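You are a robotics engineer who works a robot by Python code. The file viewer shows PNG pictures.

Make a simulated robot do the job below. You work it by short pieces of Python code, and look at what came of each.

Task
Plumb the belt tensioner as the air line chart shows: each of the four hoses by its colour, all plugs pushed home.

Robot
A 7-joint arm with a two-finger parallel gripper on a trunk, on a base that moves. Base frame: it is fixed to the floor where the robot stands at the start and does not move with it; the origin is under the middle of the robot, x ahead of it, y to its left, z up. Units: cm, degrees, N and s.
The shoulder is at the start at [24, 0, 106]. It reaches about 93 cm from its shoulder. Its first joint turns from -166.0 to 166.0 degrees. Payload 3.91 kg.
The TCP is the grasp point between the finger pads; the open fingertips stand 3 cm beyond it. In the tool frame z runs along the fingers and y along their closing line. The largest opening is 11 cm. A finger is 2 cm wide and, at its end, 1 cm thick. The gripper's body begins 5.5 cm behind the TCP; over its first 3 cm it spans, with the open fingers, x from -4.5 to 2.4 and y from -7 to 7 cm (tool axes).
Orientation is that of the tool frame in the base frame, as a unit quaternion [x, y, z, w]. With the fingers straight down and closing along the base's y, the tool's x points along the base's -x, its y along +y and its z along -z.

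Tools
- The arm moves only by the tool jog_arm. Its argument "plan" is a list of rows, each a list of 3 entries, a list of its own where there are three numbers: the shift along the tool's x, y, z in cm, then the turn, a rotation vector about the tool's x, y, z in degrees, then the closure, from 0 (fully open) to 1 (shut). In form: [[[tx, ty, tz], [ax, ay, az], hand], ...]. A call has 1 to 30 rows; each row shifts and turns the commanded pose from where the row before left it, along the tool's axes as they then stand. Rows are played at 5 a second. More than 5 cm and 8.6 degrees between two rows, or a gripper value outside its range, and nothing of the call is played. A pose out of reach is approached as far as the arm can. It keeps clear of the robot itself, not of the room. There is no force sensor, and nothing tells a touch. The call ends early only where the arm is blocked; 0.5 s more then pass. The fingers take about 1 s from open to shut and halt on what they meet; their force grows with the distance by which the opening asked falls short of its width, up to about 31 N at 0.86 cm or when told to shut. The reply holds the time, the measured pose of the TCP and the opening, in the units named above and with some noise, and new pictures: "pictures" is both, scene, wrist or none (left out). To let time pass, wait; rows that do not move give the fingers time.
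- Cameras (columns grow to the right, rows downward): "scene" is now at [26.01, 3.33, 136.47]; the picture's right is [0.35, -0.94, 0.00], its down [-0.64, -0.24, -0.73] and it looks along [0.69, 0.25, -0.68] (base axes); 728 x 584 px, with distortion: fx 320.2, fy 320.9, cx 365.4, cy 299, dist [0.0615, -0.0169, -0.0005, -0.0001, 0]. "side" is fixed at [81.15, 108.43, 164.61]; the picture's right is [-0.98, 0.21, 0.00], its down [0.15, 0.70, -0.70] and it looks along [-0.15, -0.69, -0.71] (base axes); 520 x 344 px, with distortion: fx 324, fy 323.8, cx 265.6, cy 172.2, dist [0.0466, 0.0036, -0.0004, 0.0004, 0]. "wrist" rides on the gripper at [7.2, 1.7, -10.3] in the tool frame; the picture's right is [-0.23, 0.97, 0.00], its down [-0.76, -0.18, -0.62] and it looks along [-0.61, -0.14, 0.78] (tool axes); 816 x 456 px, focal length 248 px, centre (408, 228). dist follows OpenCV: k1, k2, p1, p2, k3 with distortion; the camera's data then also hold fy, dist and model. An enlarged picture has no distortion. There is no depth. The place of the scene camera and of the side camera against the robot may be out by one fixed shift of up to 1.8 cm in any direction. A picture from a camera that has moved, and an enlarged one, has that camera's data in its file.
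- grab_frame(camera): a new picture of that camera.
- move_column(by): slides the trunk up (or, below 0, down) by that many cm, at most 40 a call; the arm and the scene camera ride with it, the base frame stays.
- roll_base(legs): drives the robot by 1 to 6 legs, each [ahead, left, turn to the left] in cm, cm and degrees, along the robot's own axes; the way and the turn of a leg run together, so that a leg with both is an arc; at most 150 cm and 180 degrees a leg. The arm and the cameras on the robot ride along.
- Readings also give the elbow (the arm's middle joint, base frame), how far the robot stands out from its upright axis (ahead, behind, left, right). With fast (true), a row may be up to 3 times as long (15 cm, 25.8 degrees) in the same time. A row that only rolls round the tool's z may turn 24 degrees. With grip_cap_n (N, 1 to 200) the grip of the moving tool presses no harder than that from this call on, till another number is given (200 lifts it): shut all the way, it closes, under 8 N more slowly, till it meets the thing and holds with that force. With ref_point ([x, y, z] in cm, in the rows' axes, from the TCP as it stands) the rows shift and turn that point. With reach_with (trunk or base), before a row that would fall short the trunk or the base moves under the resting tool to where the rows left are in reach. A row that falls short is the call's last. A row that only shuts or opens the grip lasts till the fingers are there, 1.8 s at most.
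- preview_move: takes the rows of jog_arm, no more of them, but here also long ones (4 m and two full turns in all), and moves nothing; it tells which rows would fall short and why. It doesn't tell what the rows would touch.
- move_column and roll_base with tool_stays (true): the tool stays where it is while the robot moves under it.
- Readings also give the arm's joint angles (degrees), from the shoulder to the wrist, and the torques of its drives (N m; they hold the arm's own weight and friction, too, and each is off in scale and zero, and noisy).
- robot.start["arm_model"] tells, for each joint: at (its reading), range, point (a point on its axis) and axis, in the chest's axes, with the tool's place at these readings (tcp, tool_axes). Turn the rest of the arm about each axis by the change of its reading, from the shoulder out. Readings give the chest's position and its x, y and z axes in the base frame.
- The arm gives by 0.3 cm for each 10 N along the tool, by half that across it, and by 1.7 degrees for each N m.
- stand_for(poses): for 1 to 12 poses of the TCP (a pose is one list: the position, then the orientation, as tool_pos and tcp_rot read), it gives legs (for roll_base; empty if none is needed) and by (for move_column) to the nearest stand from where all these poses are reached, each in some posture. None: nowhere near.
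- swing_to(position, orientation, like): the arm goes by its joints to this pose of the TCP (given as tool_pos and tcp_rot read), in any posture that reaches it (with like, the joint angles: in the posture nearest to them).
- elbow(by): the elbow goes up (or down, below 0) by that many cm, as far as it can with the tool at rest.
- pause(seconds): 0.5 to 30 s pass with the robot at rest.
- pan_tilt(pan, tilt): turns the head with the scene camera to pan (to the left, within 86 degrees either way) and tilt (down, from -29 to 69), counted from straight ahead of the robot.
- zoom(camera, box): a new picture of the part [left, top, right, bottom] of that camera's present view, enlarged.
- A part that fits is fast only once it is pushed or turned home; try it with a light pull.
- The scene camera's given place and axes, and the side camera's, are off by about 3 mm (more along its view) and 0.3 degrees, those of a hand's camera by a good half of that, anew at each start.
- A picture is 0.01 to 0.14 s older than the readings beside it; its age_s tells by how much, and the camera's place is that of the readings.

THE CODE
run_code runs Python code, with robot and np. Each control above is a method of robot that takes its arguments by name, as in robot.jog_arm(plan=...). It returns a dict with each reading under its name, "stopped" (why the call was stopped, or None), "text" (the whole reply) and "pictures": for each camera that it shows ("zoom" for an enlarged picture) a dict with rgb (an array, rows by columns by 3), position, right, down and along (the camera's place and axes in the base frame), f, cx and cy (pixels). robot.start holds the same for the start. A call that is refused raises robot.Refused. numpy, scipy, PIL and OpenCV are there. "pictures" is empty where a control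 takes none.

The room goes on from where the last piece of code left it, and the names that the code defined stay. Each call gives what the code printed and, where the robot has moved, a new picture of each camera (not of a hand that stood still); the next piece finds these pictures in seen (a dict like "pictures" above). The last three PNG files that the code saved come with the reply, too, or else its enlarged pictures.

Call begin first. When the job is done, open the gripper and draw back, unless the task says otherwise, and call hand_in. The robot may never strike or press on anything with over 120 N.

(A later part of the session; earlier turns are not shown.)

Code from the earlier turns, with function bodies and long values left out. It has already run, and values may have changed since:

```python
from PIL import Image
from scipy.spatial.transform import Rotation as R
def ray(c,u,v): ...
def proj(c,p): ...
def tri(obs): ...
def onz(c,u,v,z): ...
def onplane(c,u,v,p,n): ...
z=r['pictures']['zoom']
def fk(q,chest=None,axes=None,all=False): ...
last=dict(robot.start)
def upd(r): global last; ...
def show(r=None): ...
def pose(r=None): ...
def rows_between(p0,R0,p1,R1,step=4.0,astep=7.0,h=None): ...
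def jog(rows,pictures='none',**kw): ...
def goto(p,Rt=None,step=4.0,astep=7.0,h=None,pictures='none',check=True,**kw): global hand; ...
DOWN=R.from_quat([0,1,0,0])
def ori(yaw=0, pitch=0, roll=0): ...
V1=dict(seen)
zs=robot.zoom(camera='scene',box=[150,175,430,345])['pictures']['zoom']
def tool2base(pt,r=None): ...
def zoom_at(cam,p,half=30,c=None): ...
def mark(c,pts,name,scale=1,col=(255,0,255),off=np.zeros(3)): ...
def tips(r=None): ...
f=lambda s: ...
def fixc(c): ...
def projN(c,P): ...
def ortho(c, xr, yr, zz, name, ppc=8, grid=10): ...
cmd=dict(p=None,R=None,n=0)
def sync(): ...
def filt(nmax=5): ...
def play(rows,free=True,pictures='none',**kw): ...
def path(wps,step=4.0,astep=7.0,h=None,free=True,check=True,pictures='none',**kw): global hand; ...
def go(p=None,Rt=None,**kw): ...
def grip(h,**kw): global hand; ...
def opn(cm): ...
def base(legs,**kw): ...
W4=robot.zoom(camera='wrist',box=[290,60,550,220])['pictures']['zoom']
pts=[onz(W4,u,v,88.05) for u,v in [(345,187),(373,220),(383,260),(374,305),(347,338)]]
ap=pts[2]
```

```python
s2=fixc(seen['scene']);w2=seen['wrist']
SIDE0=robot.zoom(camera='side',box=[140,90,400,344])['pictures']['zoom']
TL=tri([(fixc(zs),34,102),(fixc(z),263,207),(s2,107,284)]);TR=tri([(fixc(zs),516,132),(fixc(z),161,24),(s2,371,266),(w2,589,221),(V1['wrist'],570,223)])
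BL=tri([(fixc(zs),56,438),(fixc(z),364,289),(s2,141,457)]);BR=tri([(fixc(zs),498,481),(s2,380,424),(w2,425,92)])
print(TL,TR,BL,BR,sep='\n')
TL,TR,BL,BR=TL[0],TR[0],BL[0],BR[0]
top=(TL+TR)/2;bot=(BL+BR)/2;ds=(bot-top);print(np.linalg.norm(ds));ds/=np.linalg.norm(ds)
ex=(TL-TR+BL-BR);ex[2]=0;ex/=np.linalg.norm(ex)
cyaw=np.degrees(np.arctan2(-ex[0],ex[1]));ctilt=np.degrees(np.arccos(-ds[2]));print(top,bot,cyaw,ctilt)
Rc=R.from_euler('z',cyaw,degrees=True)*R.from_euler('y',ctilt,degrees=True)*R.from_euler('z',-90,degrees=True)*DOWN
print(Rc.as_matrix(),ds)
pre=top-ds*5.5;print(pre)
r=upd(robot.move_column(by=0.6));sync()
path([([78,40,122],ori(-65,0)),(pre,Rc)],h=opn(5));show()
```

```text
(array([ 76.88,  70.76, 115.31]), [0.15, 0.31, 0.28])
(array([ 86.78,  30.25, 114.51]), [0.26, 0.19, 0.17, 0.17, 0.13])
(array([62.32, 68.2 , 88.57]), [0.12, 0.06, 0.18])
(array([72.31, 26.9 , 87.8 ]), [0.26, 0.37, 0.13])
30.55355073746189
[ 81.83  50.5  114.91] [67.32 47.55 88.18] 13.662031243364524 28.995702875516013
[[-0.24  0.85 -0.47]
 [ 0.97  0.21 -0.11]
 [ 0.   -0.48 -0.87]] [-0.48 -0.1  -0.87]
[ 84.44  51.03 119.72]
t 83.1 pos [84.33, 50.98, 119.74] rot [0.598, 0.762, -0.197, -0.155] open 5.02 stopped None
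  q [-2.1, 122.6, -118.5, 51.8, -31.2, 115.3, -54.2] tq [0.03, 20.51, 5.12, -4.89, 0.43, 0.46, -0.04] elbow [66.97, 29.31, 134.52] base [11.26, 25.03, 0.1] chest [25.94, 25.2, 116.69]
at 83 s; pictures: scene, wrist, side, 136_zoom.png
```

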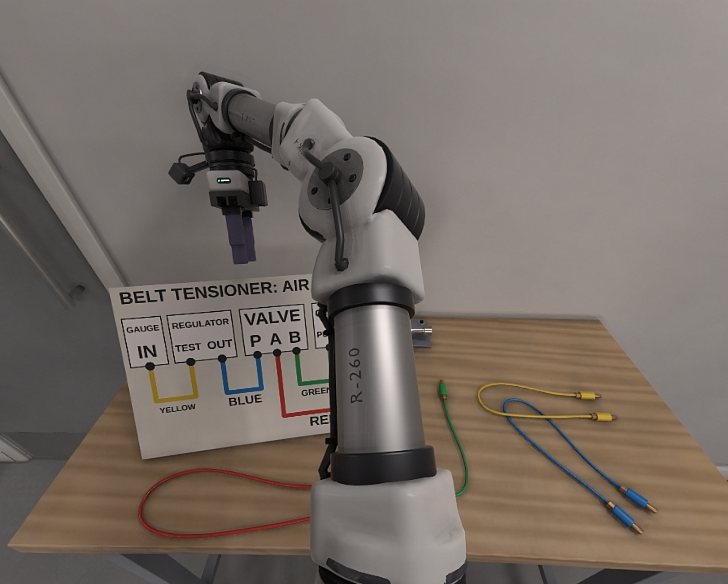

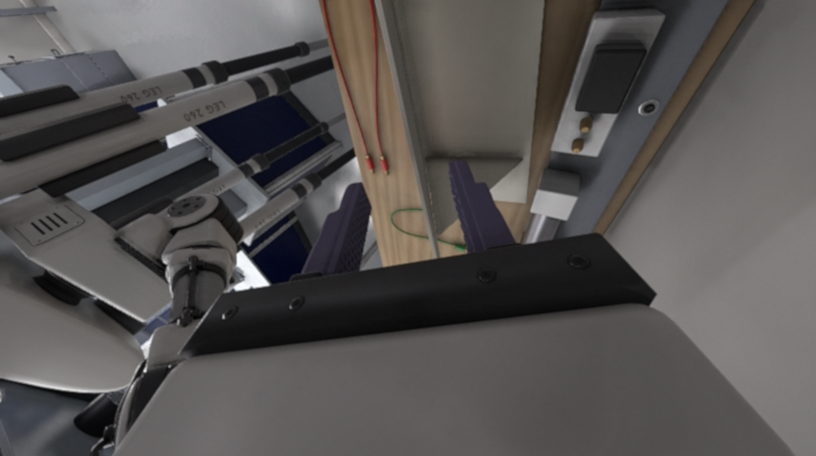

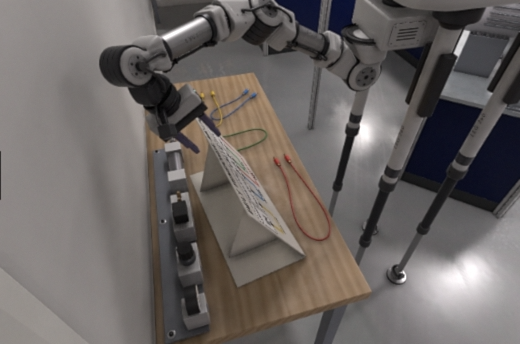

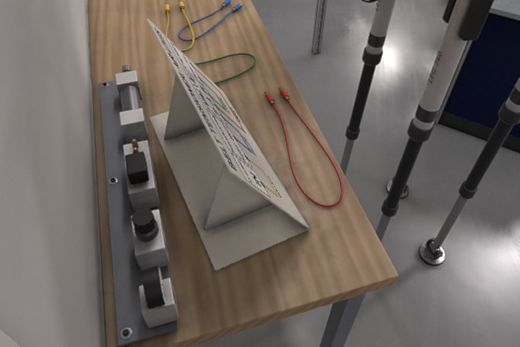

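```python
G=top+ds*3.3
go(G,Rc,step=2);show()
w=robot.grab_frame(camera='wrist')['pictures']['wrist']
pl=[top+ex*s+ds*d for s in(-20,-10,-4,0,4,8) for d in (0,)]+[bot+ex*s for s in(-21,-10,0,10)]
mark(w,pl+tips(),'a.png',1.5)
b=zoom_at('side',G,40)
```

```text
t 84.8 pos [80.27, 50.18, 111.92] rot [0.599, 0.761, -0.197, -0.155] open 5.02 stopped None
  q [9.0, 117.2, -106.6, 73.3, -38.5, 104.1, -43.7] tq [-0.46, 18.99, 6.77, -4.0, 0.49, 0.4, -0.05] elbow [68.44, 23.09, 131.95] base [11.26, 25.03, 0.1] chest [25.96, 25.19, 116.65]
at 85 s; pictures: scene, wrist, side, a.png
```

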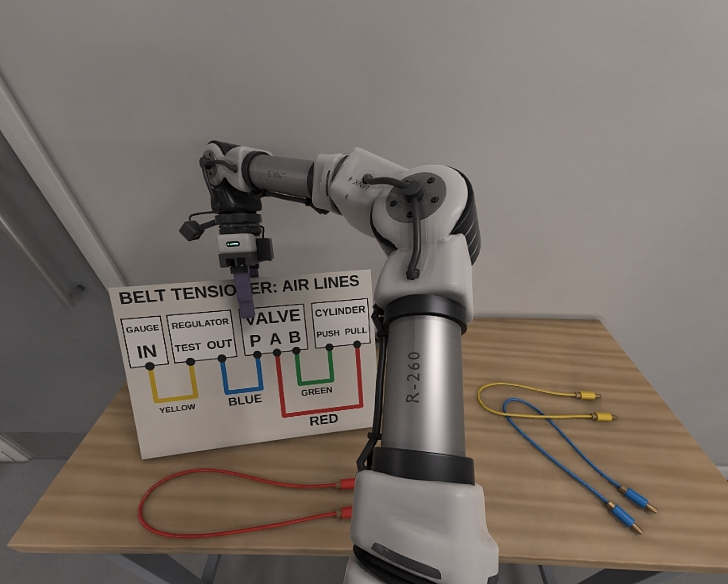

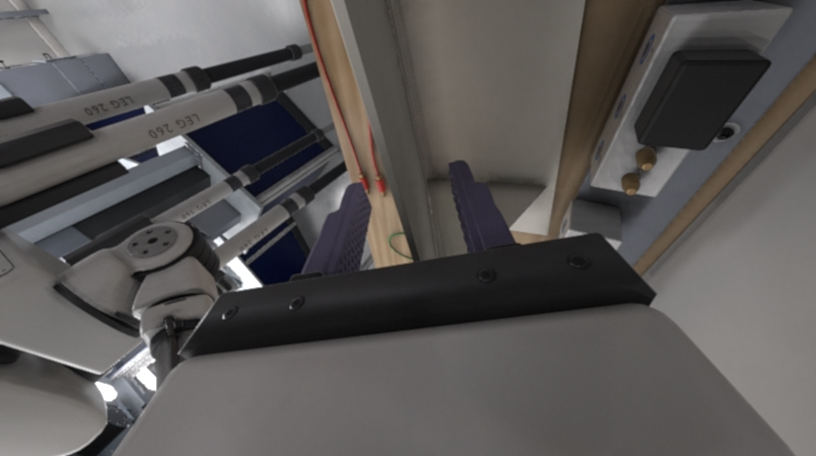

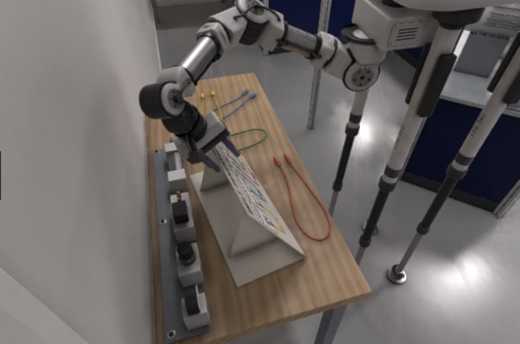

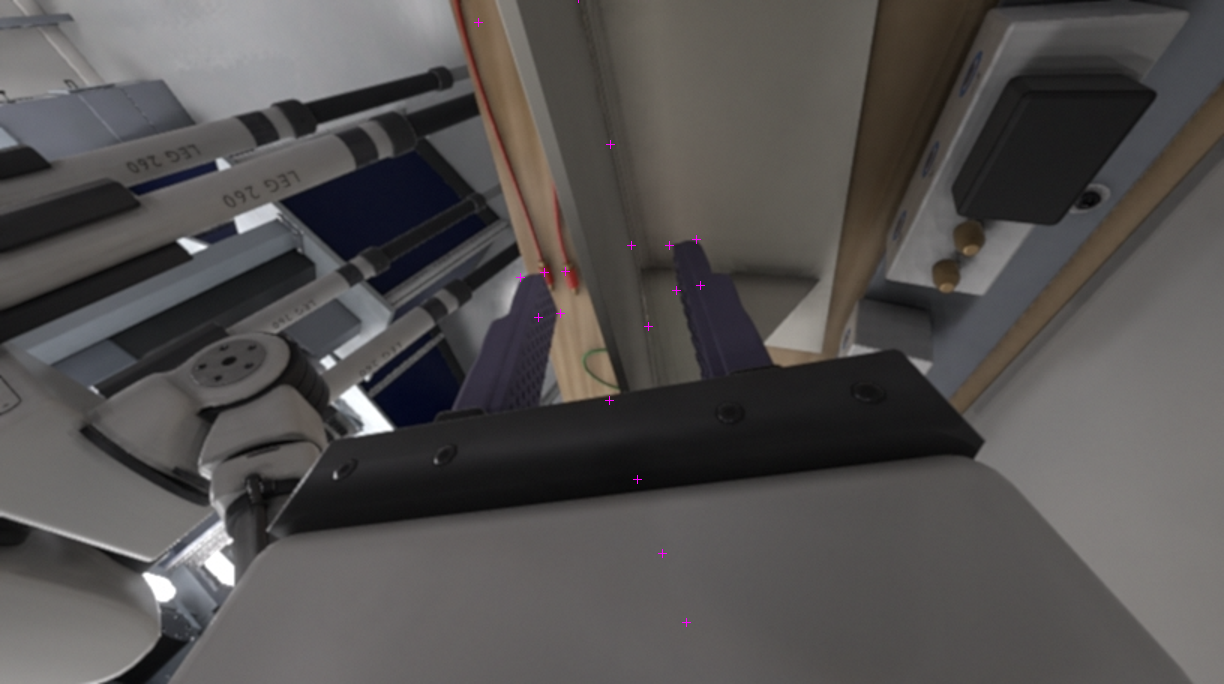

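```python
def totool(p,r=None):
    p0,R0=pose(r);return R0.inv().apply(np.array(p)-p0)
p0,R0=pose()
for u,v in [(497,0),(520,0),(618,390),(632,390)]:
    print(totool(onplane(w,u/1.5,v/1.5,tool2base([0,0,-3.3]),R0.apply([0,0,1]))))
go(cmd['p']+cmd['R'].apply([0,0.45,0]),None)
grip(opn(1.6));grip(1.0,grip_cap_n=200);show()
CH_P,CH_R=cmd['p'].copy(),cmd['R'];print(CH_P,CH_R.as_quat())
tq0=np.array(last['joint torques'])
go(CH_P+[0,0,1.2],None,step=0.4,free=False);show()
b=robot.zoom(camera='side',box=[140,90,400,344])
```

```text
[ 8.12  0.27 -3.3 ]
[ 8.05  0.58 -3.3 ]
[ 0.18  0.23 -3.3 ]
[ 0.09  0.6  -3.3 ]
t 87.9 pos [80.72, 50.34, 111.71] rot [0.598, 0.759, -0.202, -0.158] open 0.28 stopped None
  q [8.2, 116.5, -107.0, 71.6, -38.5, 105.2, -44.1] tq [-0.44, 18.58, 5.96, -3.25, 0.08, 0.17, -0.1] elbow [68.69, 23.82, 131.9] base [11.26, 25.03, 0.1] chest [25.98, 25.2, 116.65]
[ 80.66  50.28 111.74] [ 0.6   0.76 -0.2  -0.15]
t 89.1 pos [80.65, 50.25, 112.89] rot [0.6, 0.761, -0.196, -0.153] open 0.28 stopped None
  q [8.5, 117.5, -106.2, 71.7, -38.5, 105.5, -44.0] tq [-0.53, 20.51, 7.55, -4.03, 0.73, 0.59, -0.02] elbow [68.45, 23.71, 132.24] base [11.26, 25.03, 0.1] chest [25.98, 25.2, 116.64]
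at 89 s; pictures: scene, wrist, side, 153_zoom.png
```

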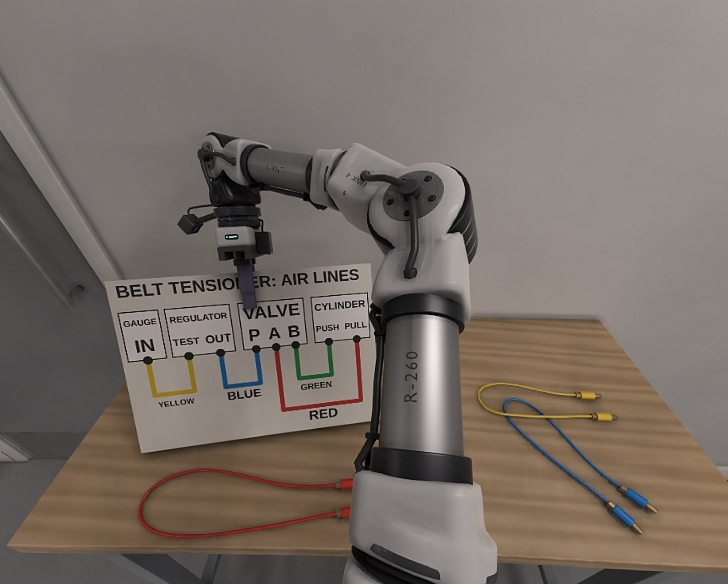

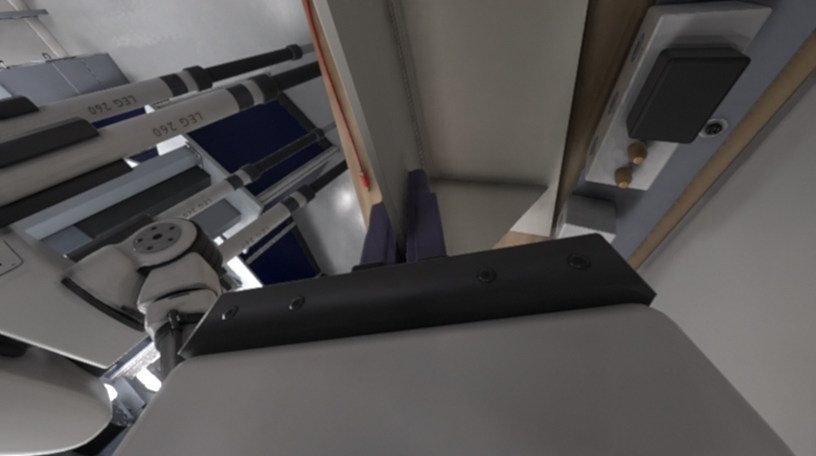

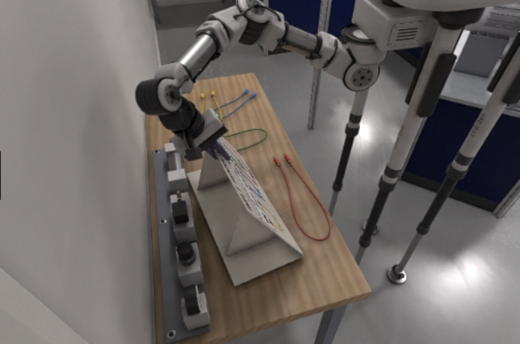

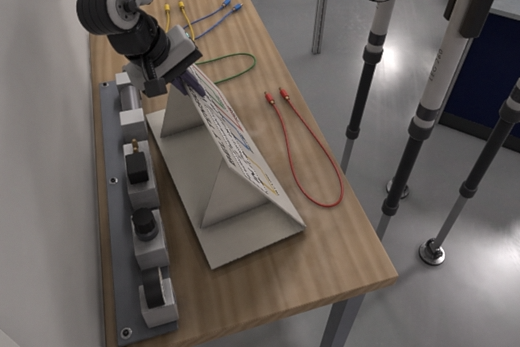

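```python
C0=np.array([76.6,49.8,88.0])
def chart_pose(cx,cy,lift,dyaw):
    Rz=R.from_euler('z',dyaw,degrees=True)
    return np.array([cx,cy,88.0+lift])+Rz.apply(CH_P-C0),Rz*CH_R
path([chart_pose(74.5,49.3,2.5,0),chart_pose(72.5,48.5,4.2,0)],step=1.0);show()
base([[0,-22,0]]);show()
```

```text
t 90.9 pos [76.62, 48.94, 115.87] rot [0.599, 0.761, -0.197, -0.153] open 0.28 stopped None
  q [15.3, 117.6, -95.7, 81.5, -39.0, 106.7, -35.9] tq [-0.71, 18.04, 7.8, -3.88, 0.78, 0.56, -0.07] elbow [67.57, 20.25, 132.95] base [11.26, 25.03, 0.1] chest [25.99, 25.2, 116.64]
base [12.21, 3.56, -0.1] None
t 93.0 pos [76.56, 27.07, 115.9] rot [0.599, 0.761, -0.196, -0.154] open 0.28 stopped None
  q [15.3, 117.6, -95.8, 81.5, -39.0, 106.7, -35.9] tq [-0.88, 18.38, 8.12, -3.52, 0.79, 0.45, -0.05] elbow [67.84, -1.61, 133.0] base [12.21, 3.56, -0.1] chest [26.02, 3.43, 116.59]
at 93 s; pictures: scene, wrist, side
```

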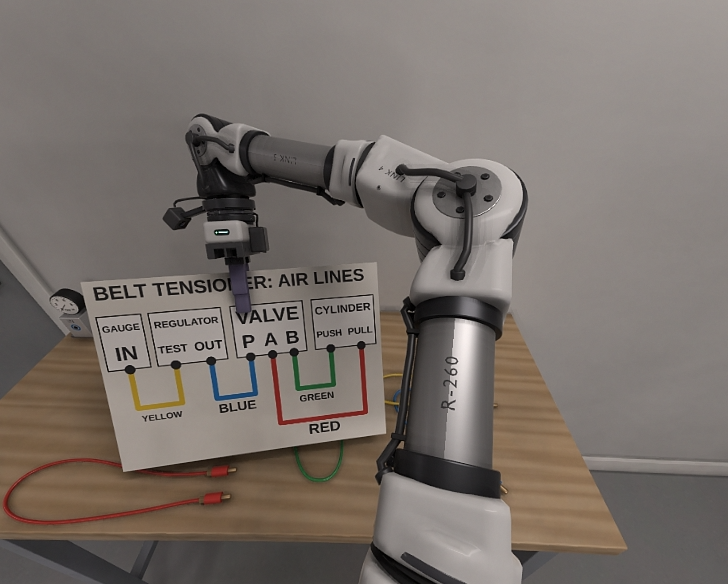

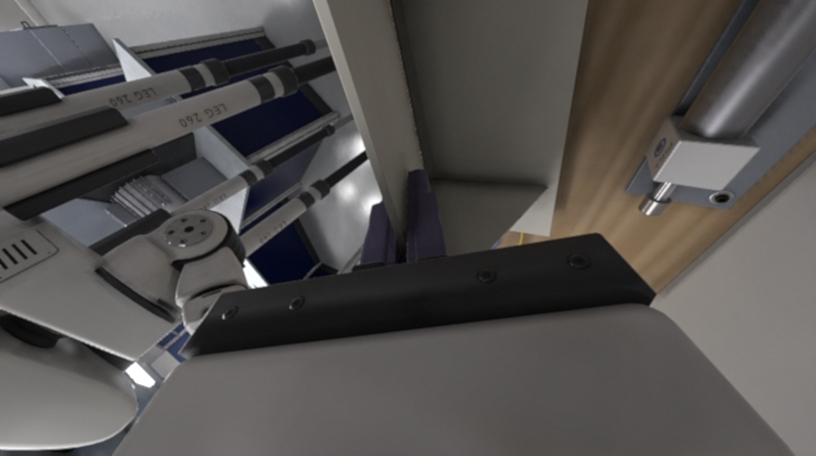

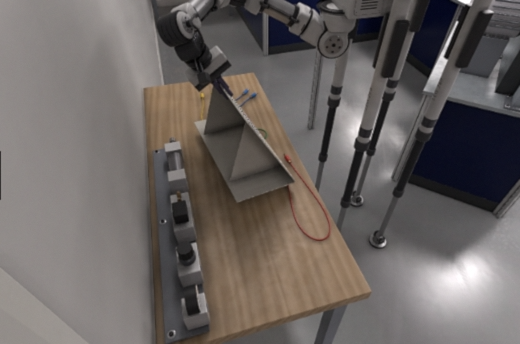

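```python
chart_pts=np.array([TL+(TR-TL)*s+(BL-TL)*t for s in np.linspace(0,1,15) for t in np.linspace(0,1,8)])
chart_loc=CH_R.inv().apply(chart_pts-CH_P)
def segd(P,a,b):
    ab=b-a;t=np.clip((P-a)@ab/(ab@ab),0,1);return np.linalg.norm(P-(a+t[:,None]*ab),axis=1).min()
def clr():
    P,Rm,pts=fk(last['joint angles'],np.array(last['chest position']),last['chest axes'],all=True)
    p0,R0=pose();C=p0+R0.apply(chart_loc)
    d=[round(float(segd(C,pts[i],pts[i+1])),1) for i in (1,2,3,4)]
    print('  clearance',d,'q',last['joint angles'],'elbow',last['elbow']);return min(d)
clr()
for a_ in [(74,15,4.2,-5),(76,2,4.2,-10),(78,-10,4.2,-15)]:
    go(*chart_pose(*a_),step=2.0,astep=3)
    if clr()<11: raise SystemExit
for dy in [-35,-55,-75,-95]:
    path([chart_pose(78,-10,4.2,dy+10),chart_pose(78,-10,4.2,dy)],step=2.0,astep=3.4)
    if clr()<11: break
```

```text
clearance [34.6, 22.3, 17.0, 15.3] q [15.3, 117.6, -95.8, 81.5, -39.0, 106.7, -35.9] elbow [67.84, -1.61, 133.0]
  clearance [33.9, 22.6, 16.7, 14.7] q [33.1, 114.9, -89.5, 89.1, -42.7, 109.9, -38.5] elbow [65.22, -11.66, 132.01]
  clearance [35.0, 25.2, 17.9, 14.5] q [47.9, 113.8, -88.7, 88.1, -47.4, 114.6, -48.3] elbow [60.62, -18.37, 131.15]
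  clearance [37.8, 29.2, 20.6, 14.9] q [55.0, 117.7, -97.9, 78.4, -49.4, 115.4, -64.7] elbow [57.32, -21.0, 133.07]
  clearance [37.8, 26.0, 18.9, 15.0] q [59.3, 118.0, -98.4, 77.8, -42.9, 111.2, -49.7] elbow [55.33, -22.38, 133.37]
  clearance [33.7, 21.0, 16.1, 15.0] q [66.1, 116.2, -94.6, 80.5, -39.3, 106.1, -31.7] elbow [52.18, -25.04, 132.37]
  clearance [27.6, 17.7, 14.1, 14.1] q [73.8, 112.6, -88.2, 85.8, -39.1, 100.4, -12.3] elbow [48.6, -27.39, 130.5]
  clearance [23.0, 17.8, 17.3, 17.1] q [82.0, 110.2, -83.0, 93.8, -40.4, 91.8, 7.3] elbow [44.15, -29.43, 129.25]
at 106 s; pictures: scene, wrist, side
```

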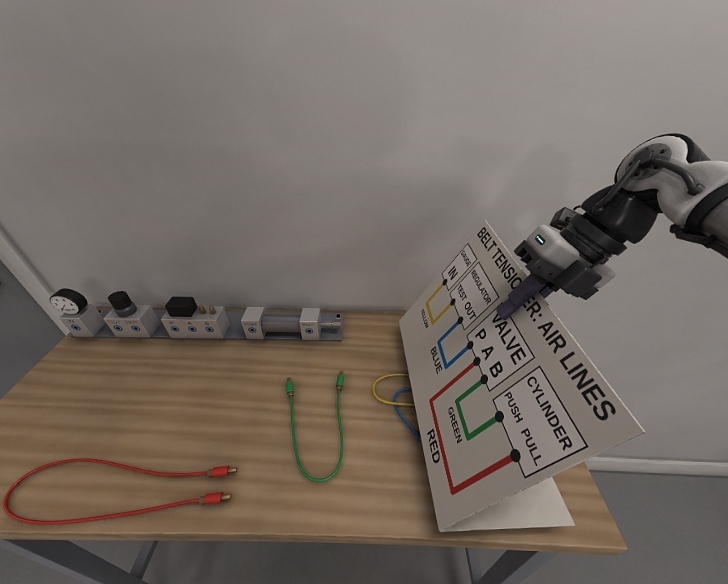

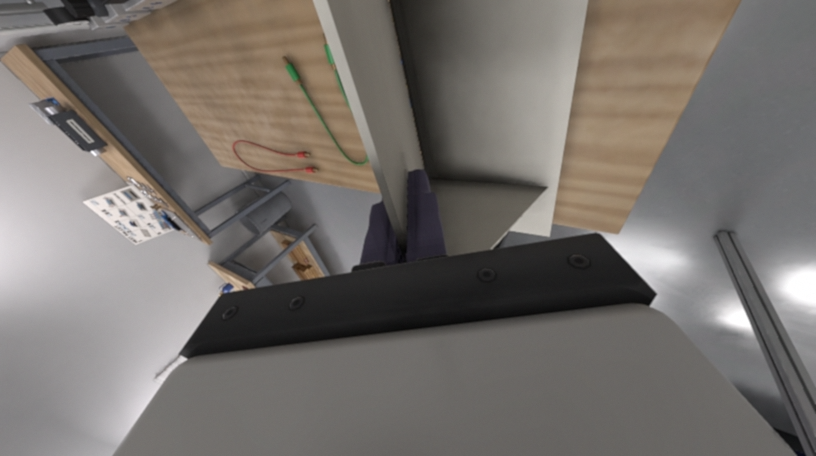

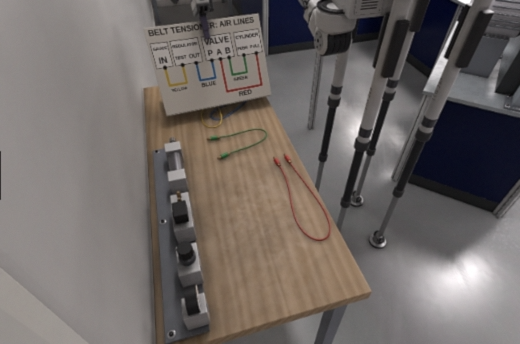

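```python
for cx,dy in [(78,-115),(78,-135),(79,-155),(83,-175),(88,-190)]:
    path([chart_pose(cx,-10,4.2,dy)],step=2.0,astep=3.4)
    if clr()<11: break
go(*chart_pose(93.5,-10,3.0,-190),step=1.5);show()
b=robot.zoom(camera='side',box=[130,40,290,160])
```

```text
clearance [20.4, 19.6, 24.1, 17.2] q [90.2, 110.0, -79.8, 103.5, -42.6, 81.1, 26.7] elbow [39.1, -30.23, 129.65]
  clearance [21.5, 22.3, 30.3, 17.1] q [96.3, 108.0, -75.0, 112.7, -49.3, 73.4, 49.7] elbow [35.46, -30.58, 128.49]
  clearance [25.5, 28.9, 34.8, 17.0] q [99.4, 109.8, -72.9, 119.7, -56.5, 66.2, 74.5] elbow [33.88, -30.04, 130.23]
  clearance [35.4, 38.6, 34.7, 17.0] q [92.9, 108.9, -72.0, 121.1, -71.8, 66.5, 104.7] elbow [37.47, -30.36, 129.16]
  clearance [45.3, 41.6, 31.7, 17.2] q [82.7, 109.5, -74.4, 116.4, -82.6, 70.7, 126.2] elbow [43.72, -29.75, 129.61]
t 115.0 pos [89.34, -9.82, 114.81] rot [0.706, -0.662, 0.173, -0.182] open 0.28 stopped None
  q [74.6, 108.9, -79.5, 107.3, -84.9, 69.5, 124.1] tq [0.31, 15.69, 10.11, -2.79, -0.56, -0.85, -0.01] elbow [48.39, -28.1, 128.68] base [12.21, 3.51, -0.1] chest [26.0, 3.49, 116.61]
at 115 s; pictures: scene, wrist, side, 186_zoom.png
```

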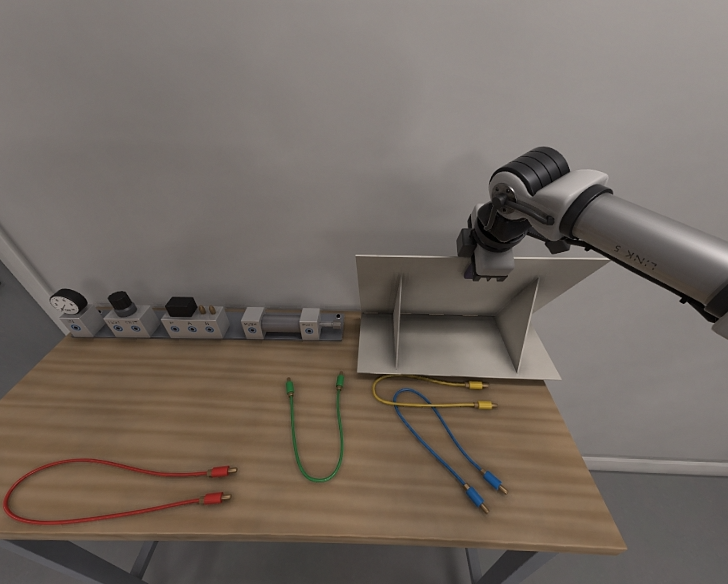

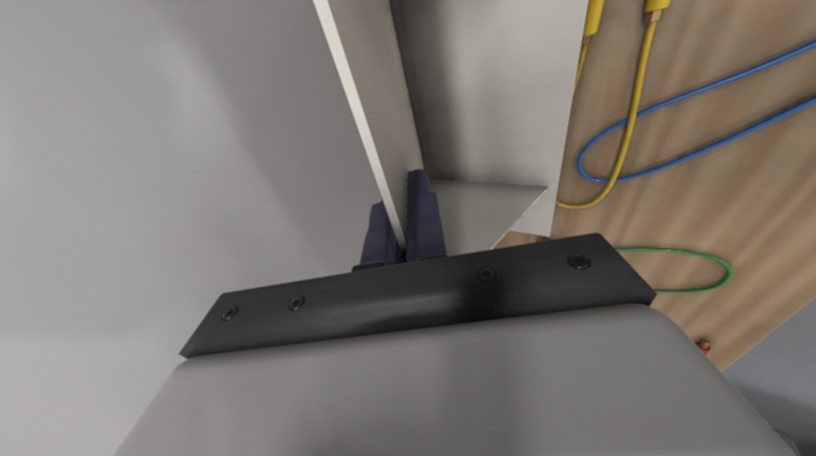

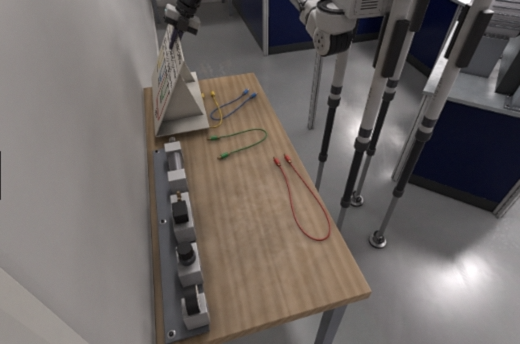

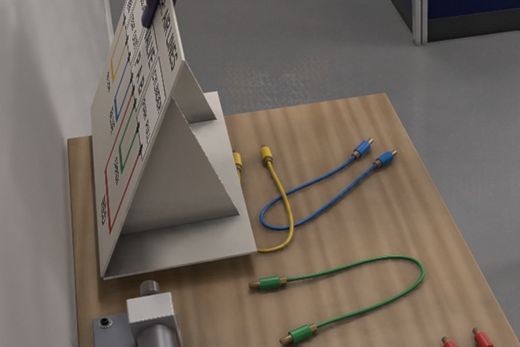

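```python
go(*chart_pose(95.9,-10,2.0,-190),step=1.0)
go(*chart_pose(95.9,-10,0.5,-190),step=0.5);show()
go(*chart_pose(95.9,-10,0.05,-190),step=0.2,free=False);show()
PK_P,PK_R=cmd['p'].copy(),cmd['R']
grip(opn(1.5));grip(opn(5))
go(cmd['p']+cmd['R'].apply([0,0,-10]),None,step=2);show()
```

```text
t 117.8 pos [91.8, -9.68, 112.26] rot [0.705, -0.663, 0.174, -0.182] open 0.28 stopped None
  q [71.1, 107.2, -83.1, 104.2, -87.6, 67.5, 123.9] tq [-0.46, 16.71, 10.37, -2.99, -0.41, -0.73, -0.09] elbow [50.49, -28.04, 127.75] base [12.21, 3.51, -0.1] chest [25.99, 3.49, 116.61]
t 118.5 pos [91.9, -9.76, 111.86] rot [0.704, -0.664, 0.172, -0.184] open 0.28 stopped None
  q [71.2, 106.8, -83.4, 104.2, -87.7, 67.2, 123.9] tq [-0.95, 16.57, 8.91, -2.19, -0.5, -0.51, -0.07] elbow [50.55, -28.03, 127.48] base [12.21, 3.51, -0.1] chest [25.97, 3.5, 116.62]
t 122.1 pos [87.07, -9.86, 120.53] rot [0.705, -0.664, 0.169, -0.182] open 4.98 stopped None
  q [76.4, 109.1, -70.3, 106.3, -80.9, 77.9, 122.6] tq [-0.79, 14.85, 8.03, -3.1, -0.24, -0.54, -0.05] elbow [47.18, -28.37, 129.43] base [12.21, 3.51, -0.1] chest [25.9, 3.48, 116.61]
at 122 s; pictures: scene, wrist, side
```

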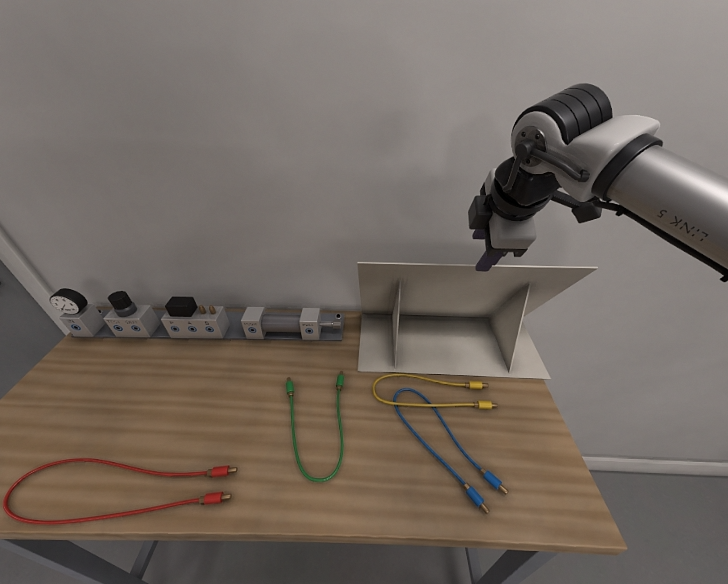

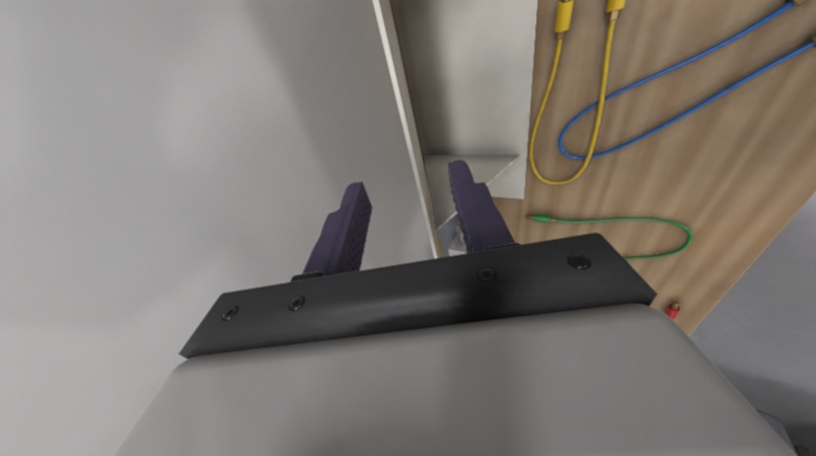

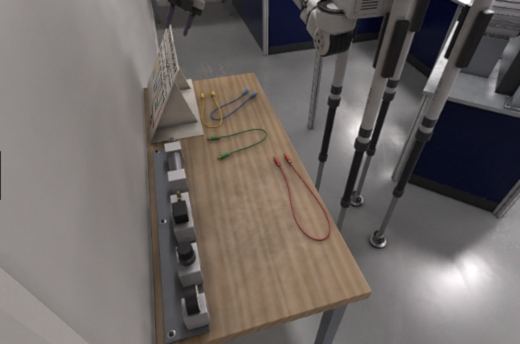

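```python
L1=robot.zoom(camera='scene',box=[40,250,200,380])['pictures']['zoom']
L2=robot.zoom(camera='scene',box=[155,250,350,380])['pictures']['zoom']
path([([76,-4,121],ori(-255,0))])
path([([76,0,120],ori(-170,0)),([76,3,118],ori(-85,0)),([76,6,112],ori(0,0))],astep=8);show()
```

```text
t 131.1 pos [76.12, 5.96, 112.1] rot [0.0, 1.0, -0.001, 0.0] open 4.98 stopped None
  q [57.4, 102.3, -71.7, 117.7, -70.4, 100.0, -116.0] tq [-0.07, 13.93, 7.91, -2.1, 0.05, 0.03, -0.03] elbow [57.75, -24.1, 125.35] base [12.21, 3.51, -0.1] chest [25.89, 3.4, 116.48]
at 131 s; pictures: scene, wrist, side, 199_zoom.png, 200_zoom.png
```

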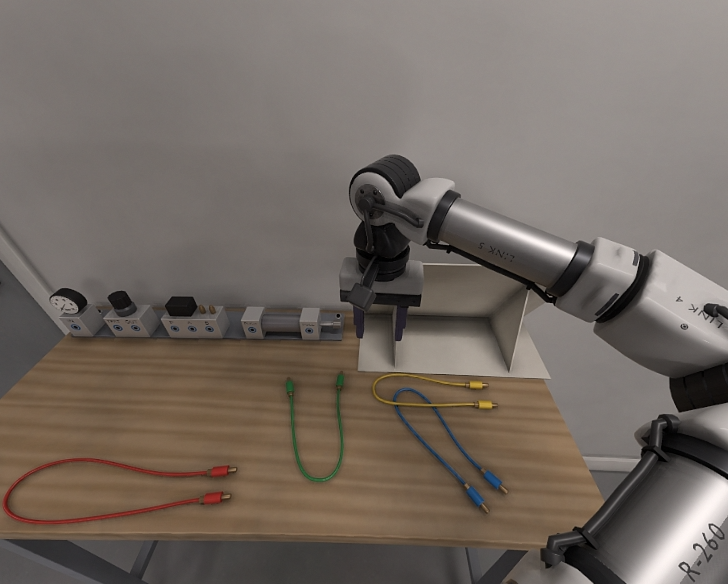

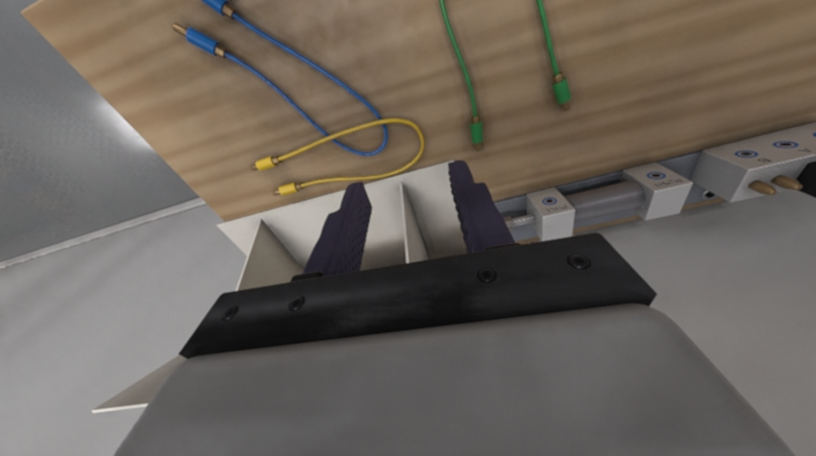

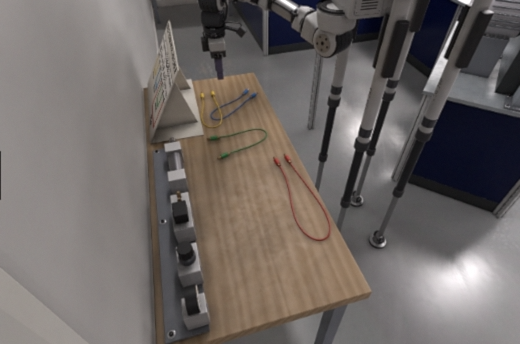

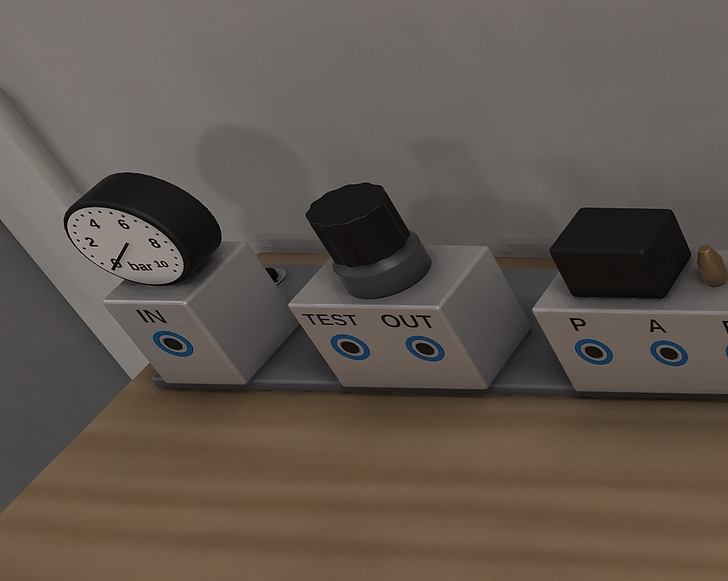

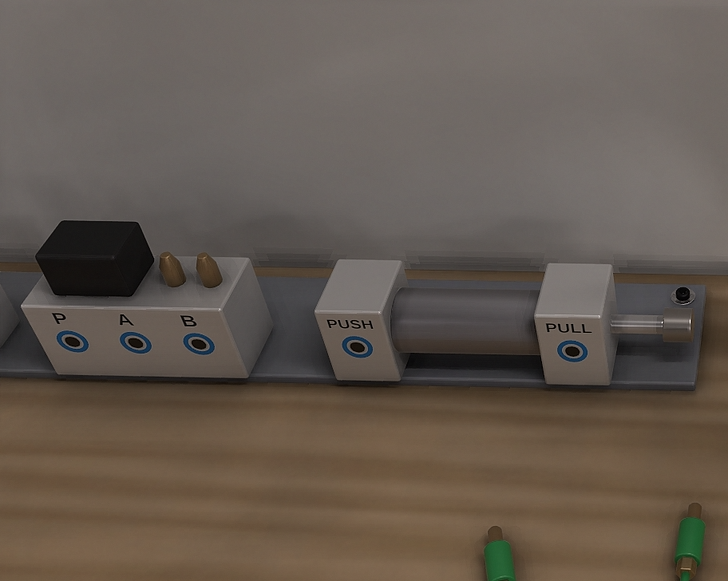

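```python
port0={}
for n,c,u,v in [('IN',L1,173,344),('TEST',L1,350,347),('OUT',L1,425,349),('P',L2,72,342),('A',L2,135,343),('B',L2,199,344),('PUSH',L2,357,347),('PULL',L2,572,351)]:
    port0[n]=onz(fixc(c),u,v,91.9);print(n,port0[n])
go([80,6.3,97],ori(10,0),h=opn(2.4));show()
W5=robot.zoom(camera='wrist',box=[290,60,550,220])['pictures']['zoom']
```

```text
IN [88.68 78.12 91.9 ]
TEST [89.31 68.48 91.9 ]
OUT [89.53 64.38 91.9 ]
P [90.08 55.26 91.9 ]
A [90.35 51.22 91.9 ]
B [90.63 47.12 91.9 ]
PUSH [91.26 37.02 91.9 ]
PULL [92.12 23.35 91.9 ]
t 132.3 pos [80.09, 6.38, 96.86] rot [-0.089, 0.996, 0.001, -0.001] open 2.39 stopped None
  q [54.1, 91.1, -89.4, 115.7, -88.4, 90.0, -128.6] tq [-0.2, 15.44, 8.44, -0.28, 0.13, 0.05, -0.03] elbow [59.9, -23.58, 117.19] base [12.21, 3.51, -0.1] chest [25.89, 3.39, 116.48]
at 132 s; pictures: scene, wrist, side, 209_zoom.png
```

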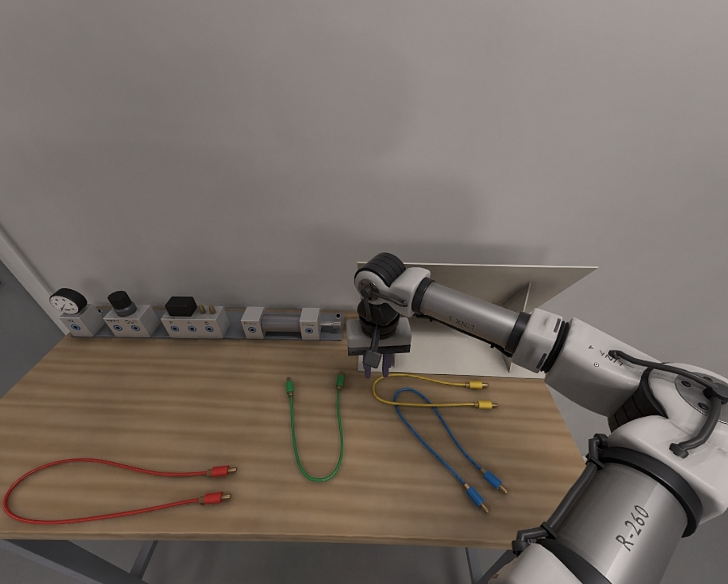

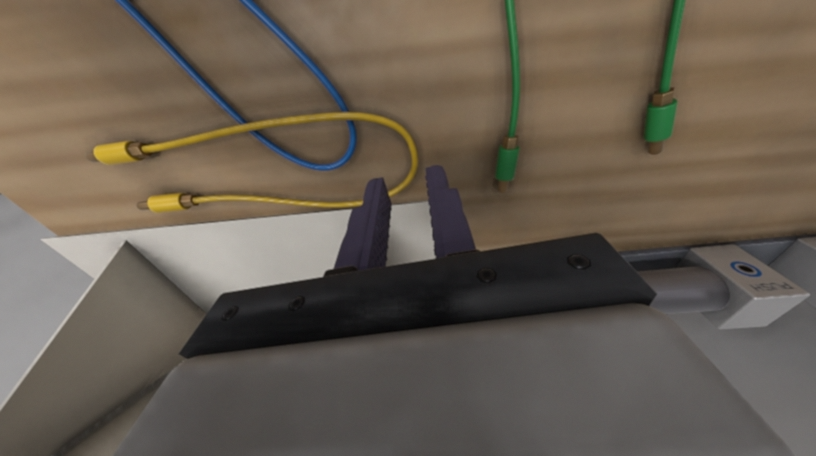

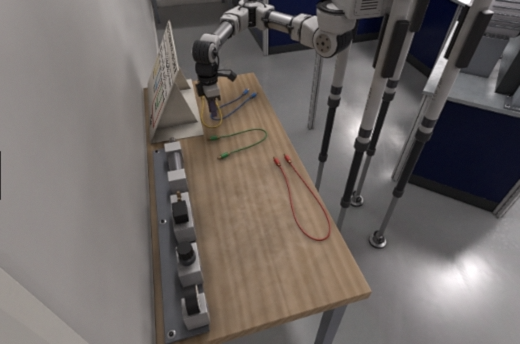

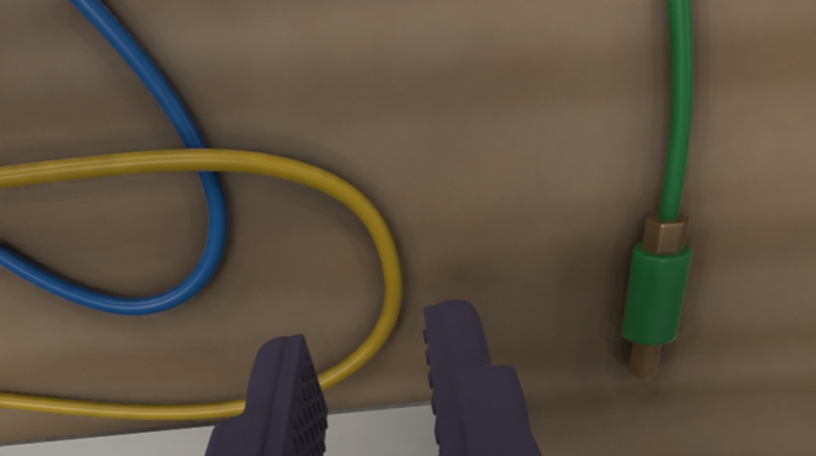

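```python
pts=[onz(W5,u,v,88.15) for u,v in [(348,195),(378,228),(393,280),(383,330),(355,362)]]
print(pts)
ap=pts[2]
go([ap[0],ap[1],92.5],ori(6,0))
go([ap[0],ap[1],91.05],None,step=1);show()
grip(1.0,grip_cap_n=15);show()
path([([80,5.5,96],None),([78.5,1,106],None),([77,-4,114],None),([76,-7,120.5],ori(0,0))],step=1.5);show()
```

```text
[array([78.3 ,  5.83, 88.15]), array([79.21,  6.57, 88.15]), array([80.69,  6.93, 88.15]), array([82.22,  6.57, 88.15]), array([83.24,  5.67, 88.15])]
t 133.8 pos [80.75, 6.89, 91.17] rot [-0.052, 0.999, 0.002, -0.001] open 2.39 stopped None
  q [52.4, 87.4, -95.7, 113.7, -94.4, 85.8, -124.4] tq [0.31, 15.07, 8.21, 0.53, -0.03, -0.1, -0.07] elbow [60.51, -23.14, 114.44] base [12.21, 3.51, -0.1] chest [25.89, 3.39, 116.48]
t 135.5 pos [80.74, 6.87, 91.15] rot [-0.051, 0.999, 0.002, -0.002] open 0.45 stopped None
  q [52.5, 87.4, -95.8, 113.7, -94.4, 85.8, -124.4] tq [-0.3, 15.51, 8.59, 0.55, 0.07, -0.05, -0.02] elbow [60.51, -23.14, 114.44] base [12.21, 3.51, -0.1] chest [25.89, 3.39, 116.48]
t 140.8 pos [75.91, -7.0, 120.52] rot [0.0, 1.0, 0.002, 0.0] open 0.44 stopped None
  q [73.5, 109.1, -65.6, 108.0, -63.2, 105.6, -137.5] tq [-0.48, 14.55, 7.71, -2.62, 0.03, 0.06, 0.02] elbow [48.67, -27.81, 129.57] base [12.21, 3.51, -0.1] chest [25.9, 3.38, 116.53]
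at 141 s; pictures: scene, wrist, side
```

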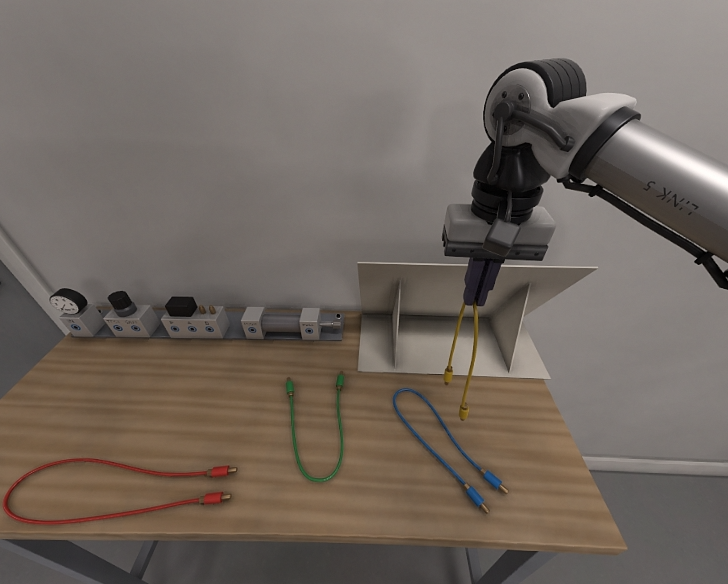

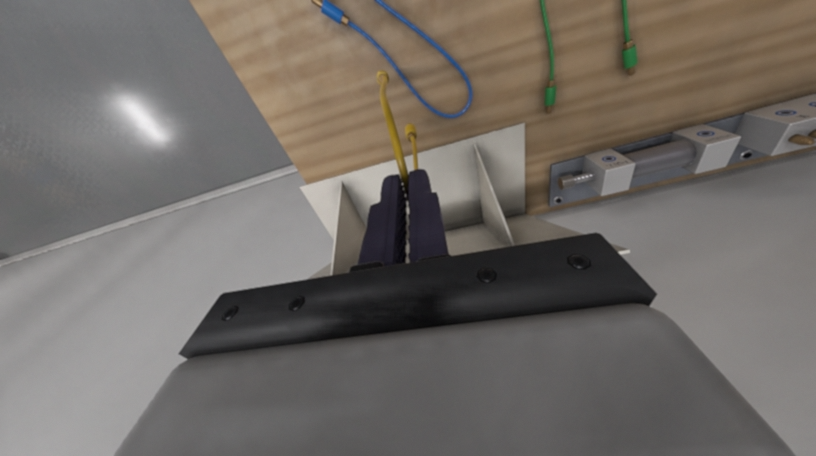

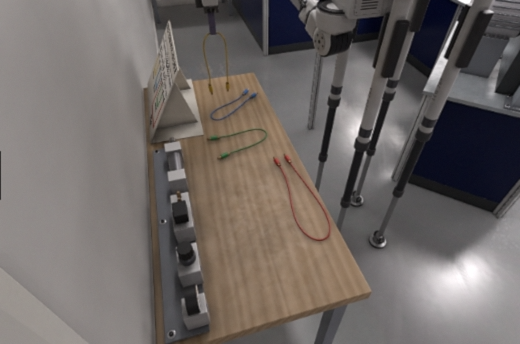

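```python
go([76,18,121],ori(-86,0),step=2,astep=6)
base([[0,48,0]]);show()
go([82,70.5,120],None,step=1.5)
upd(robot.pause(seconds=1.5))
path([([81,70.5,117],None),([74,70,113.5],None),([67,69.6,107],None),([61.5,69.3,99],None),([58,69,91.9],None)],step=1.3);show()
```

```text
base [12.11, 51.49, 0.1] None
t 152.9 pos [75.85, 66.33, 121.01] rot [0.682, 0.731, 0.001, 0.0] open 0.44 stopped None
  q [40.6, 116.9, -71.0, 105.4, -58.7, 99.1, -21.9] tq [-0.14, 13.22, 7.81, -3.58, 0.06, -0.15, -0.03] elbow [61.94, 33.94, 133.75] base [12.11, 51.49, 0.1] chest [25.85, 51.54, 116.67]
t 164.8 pos [57.8, 69.02, 92.03] rot [0.682, 0.731, 0.001, 0.0] open 0.44 stopped None
  q [32.3, 100.6, -102.3, 145.2, -94.1, 74.2, 18.4] tq [0.26, 12.07, 6.46, 0.27, 0.1, -0.08, -0.06] elbow [67.71, 35.65, 122.38] base [12.11, 51.52, 0.1] chest [25.84, 51.55, 116.51]
at 165 s; pictures: scene, wrist, side
```

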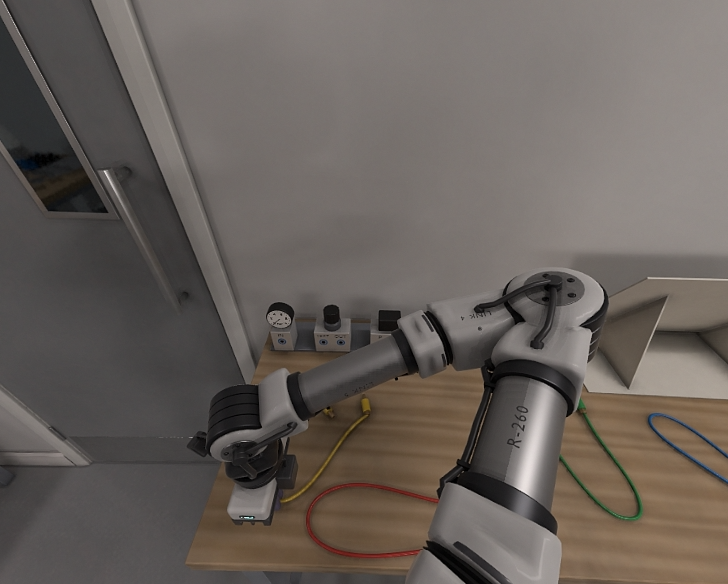

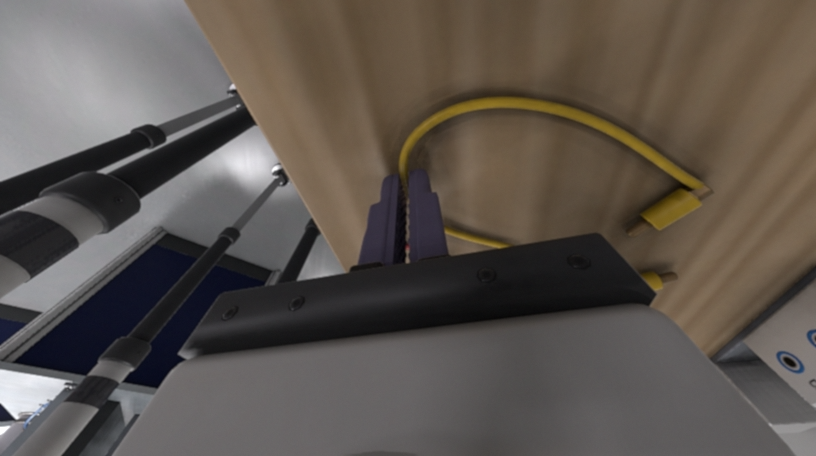

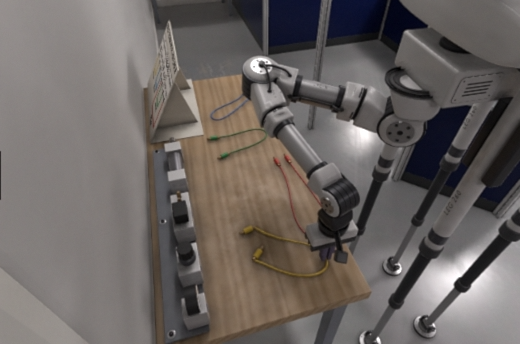

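```python
go([58,69,91.5],None,step=1)
grip(opn(2.4))
go([58,69,99],None)
go([78,69,102],ori(4,15));show()
W6=robot.zoom(camera='wrist',box=[220,0,600,213])['pictures']['zoom']
```

```text
t 170.8 pos [78.02, 68.94, 101.97] rot [-0.036, 0.991, 0.005, 0.13] open 2.42 stopped None
  q [37.6, 104.2, -89.2, 122.3, -92.4, 80.8, -97.8] tq [-0.32, 14.53, 8.28, -1.76, -0.14, -0.01, -0.04] elbow [65.76, 32.97, 125.34] base [12.11, 51.52, 0.1] chest [25.95, 51.73, 116.51]
at 171 s; pictures: scene, wrist, side, 236_zoom.png
```

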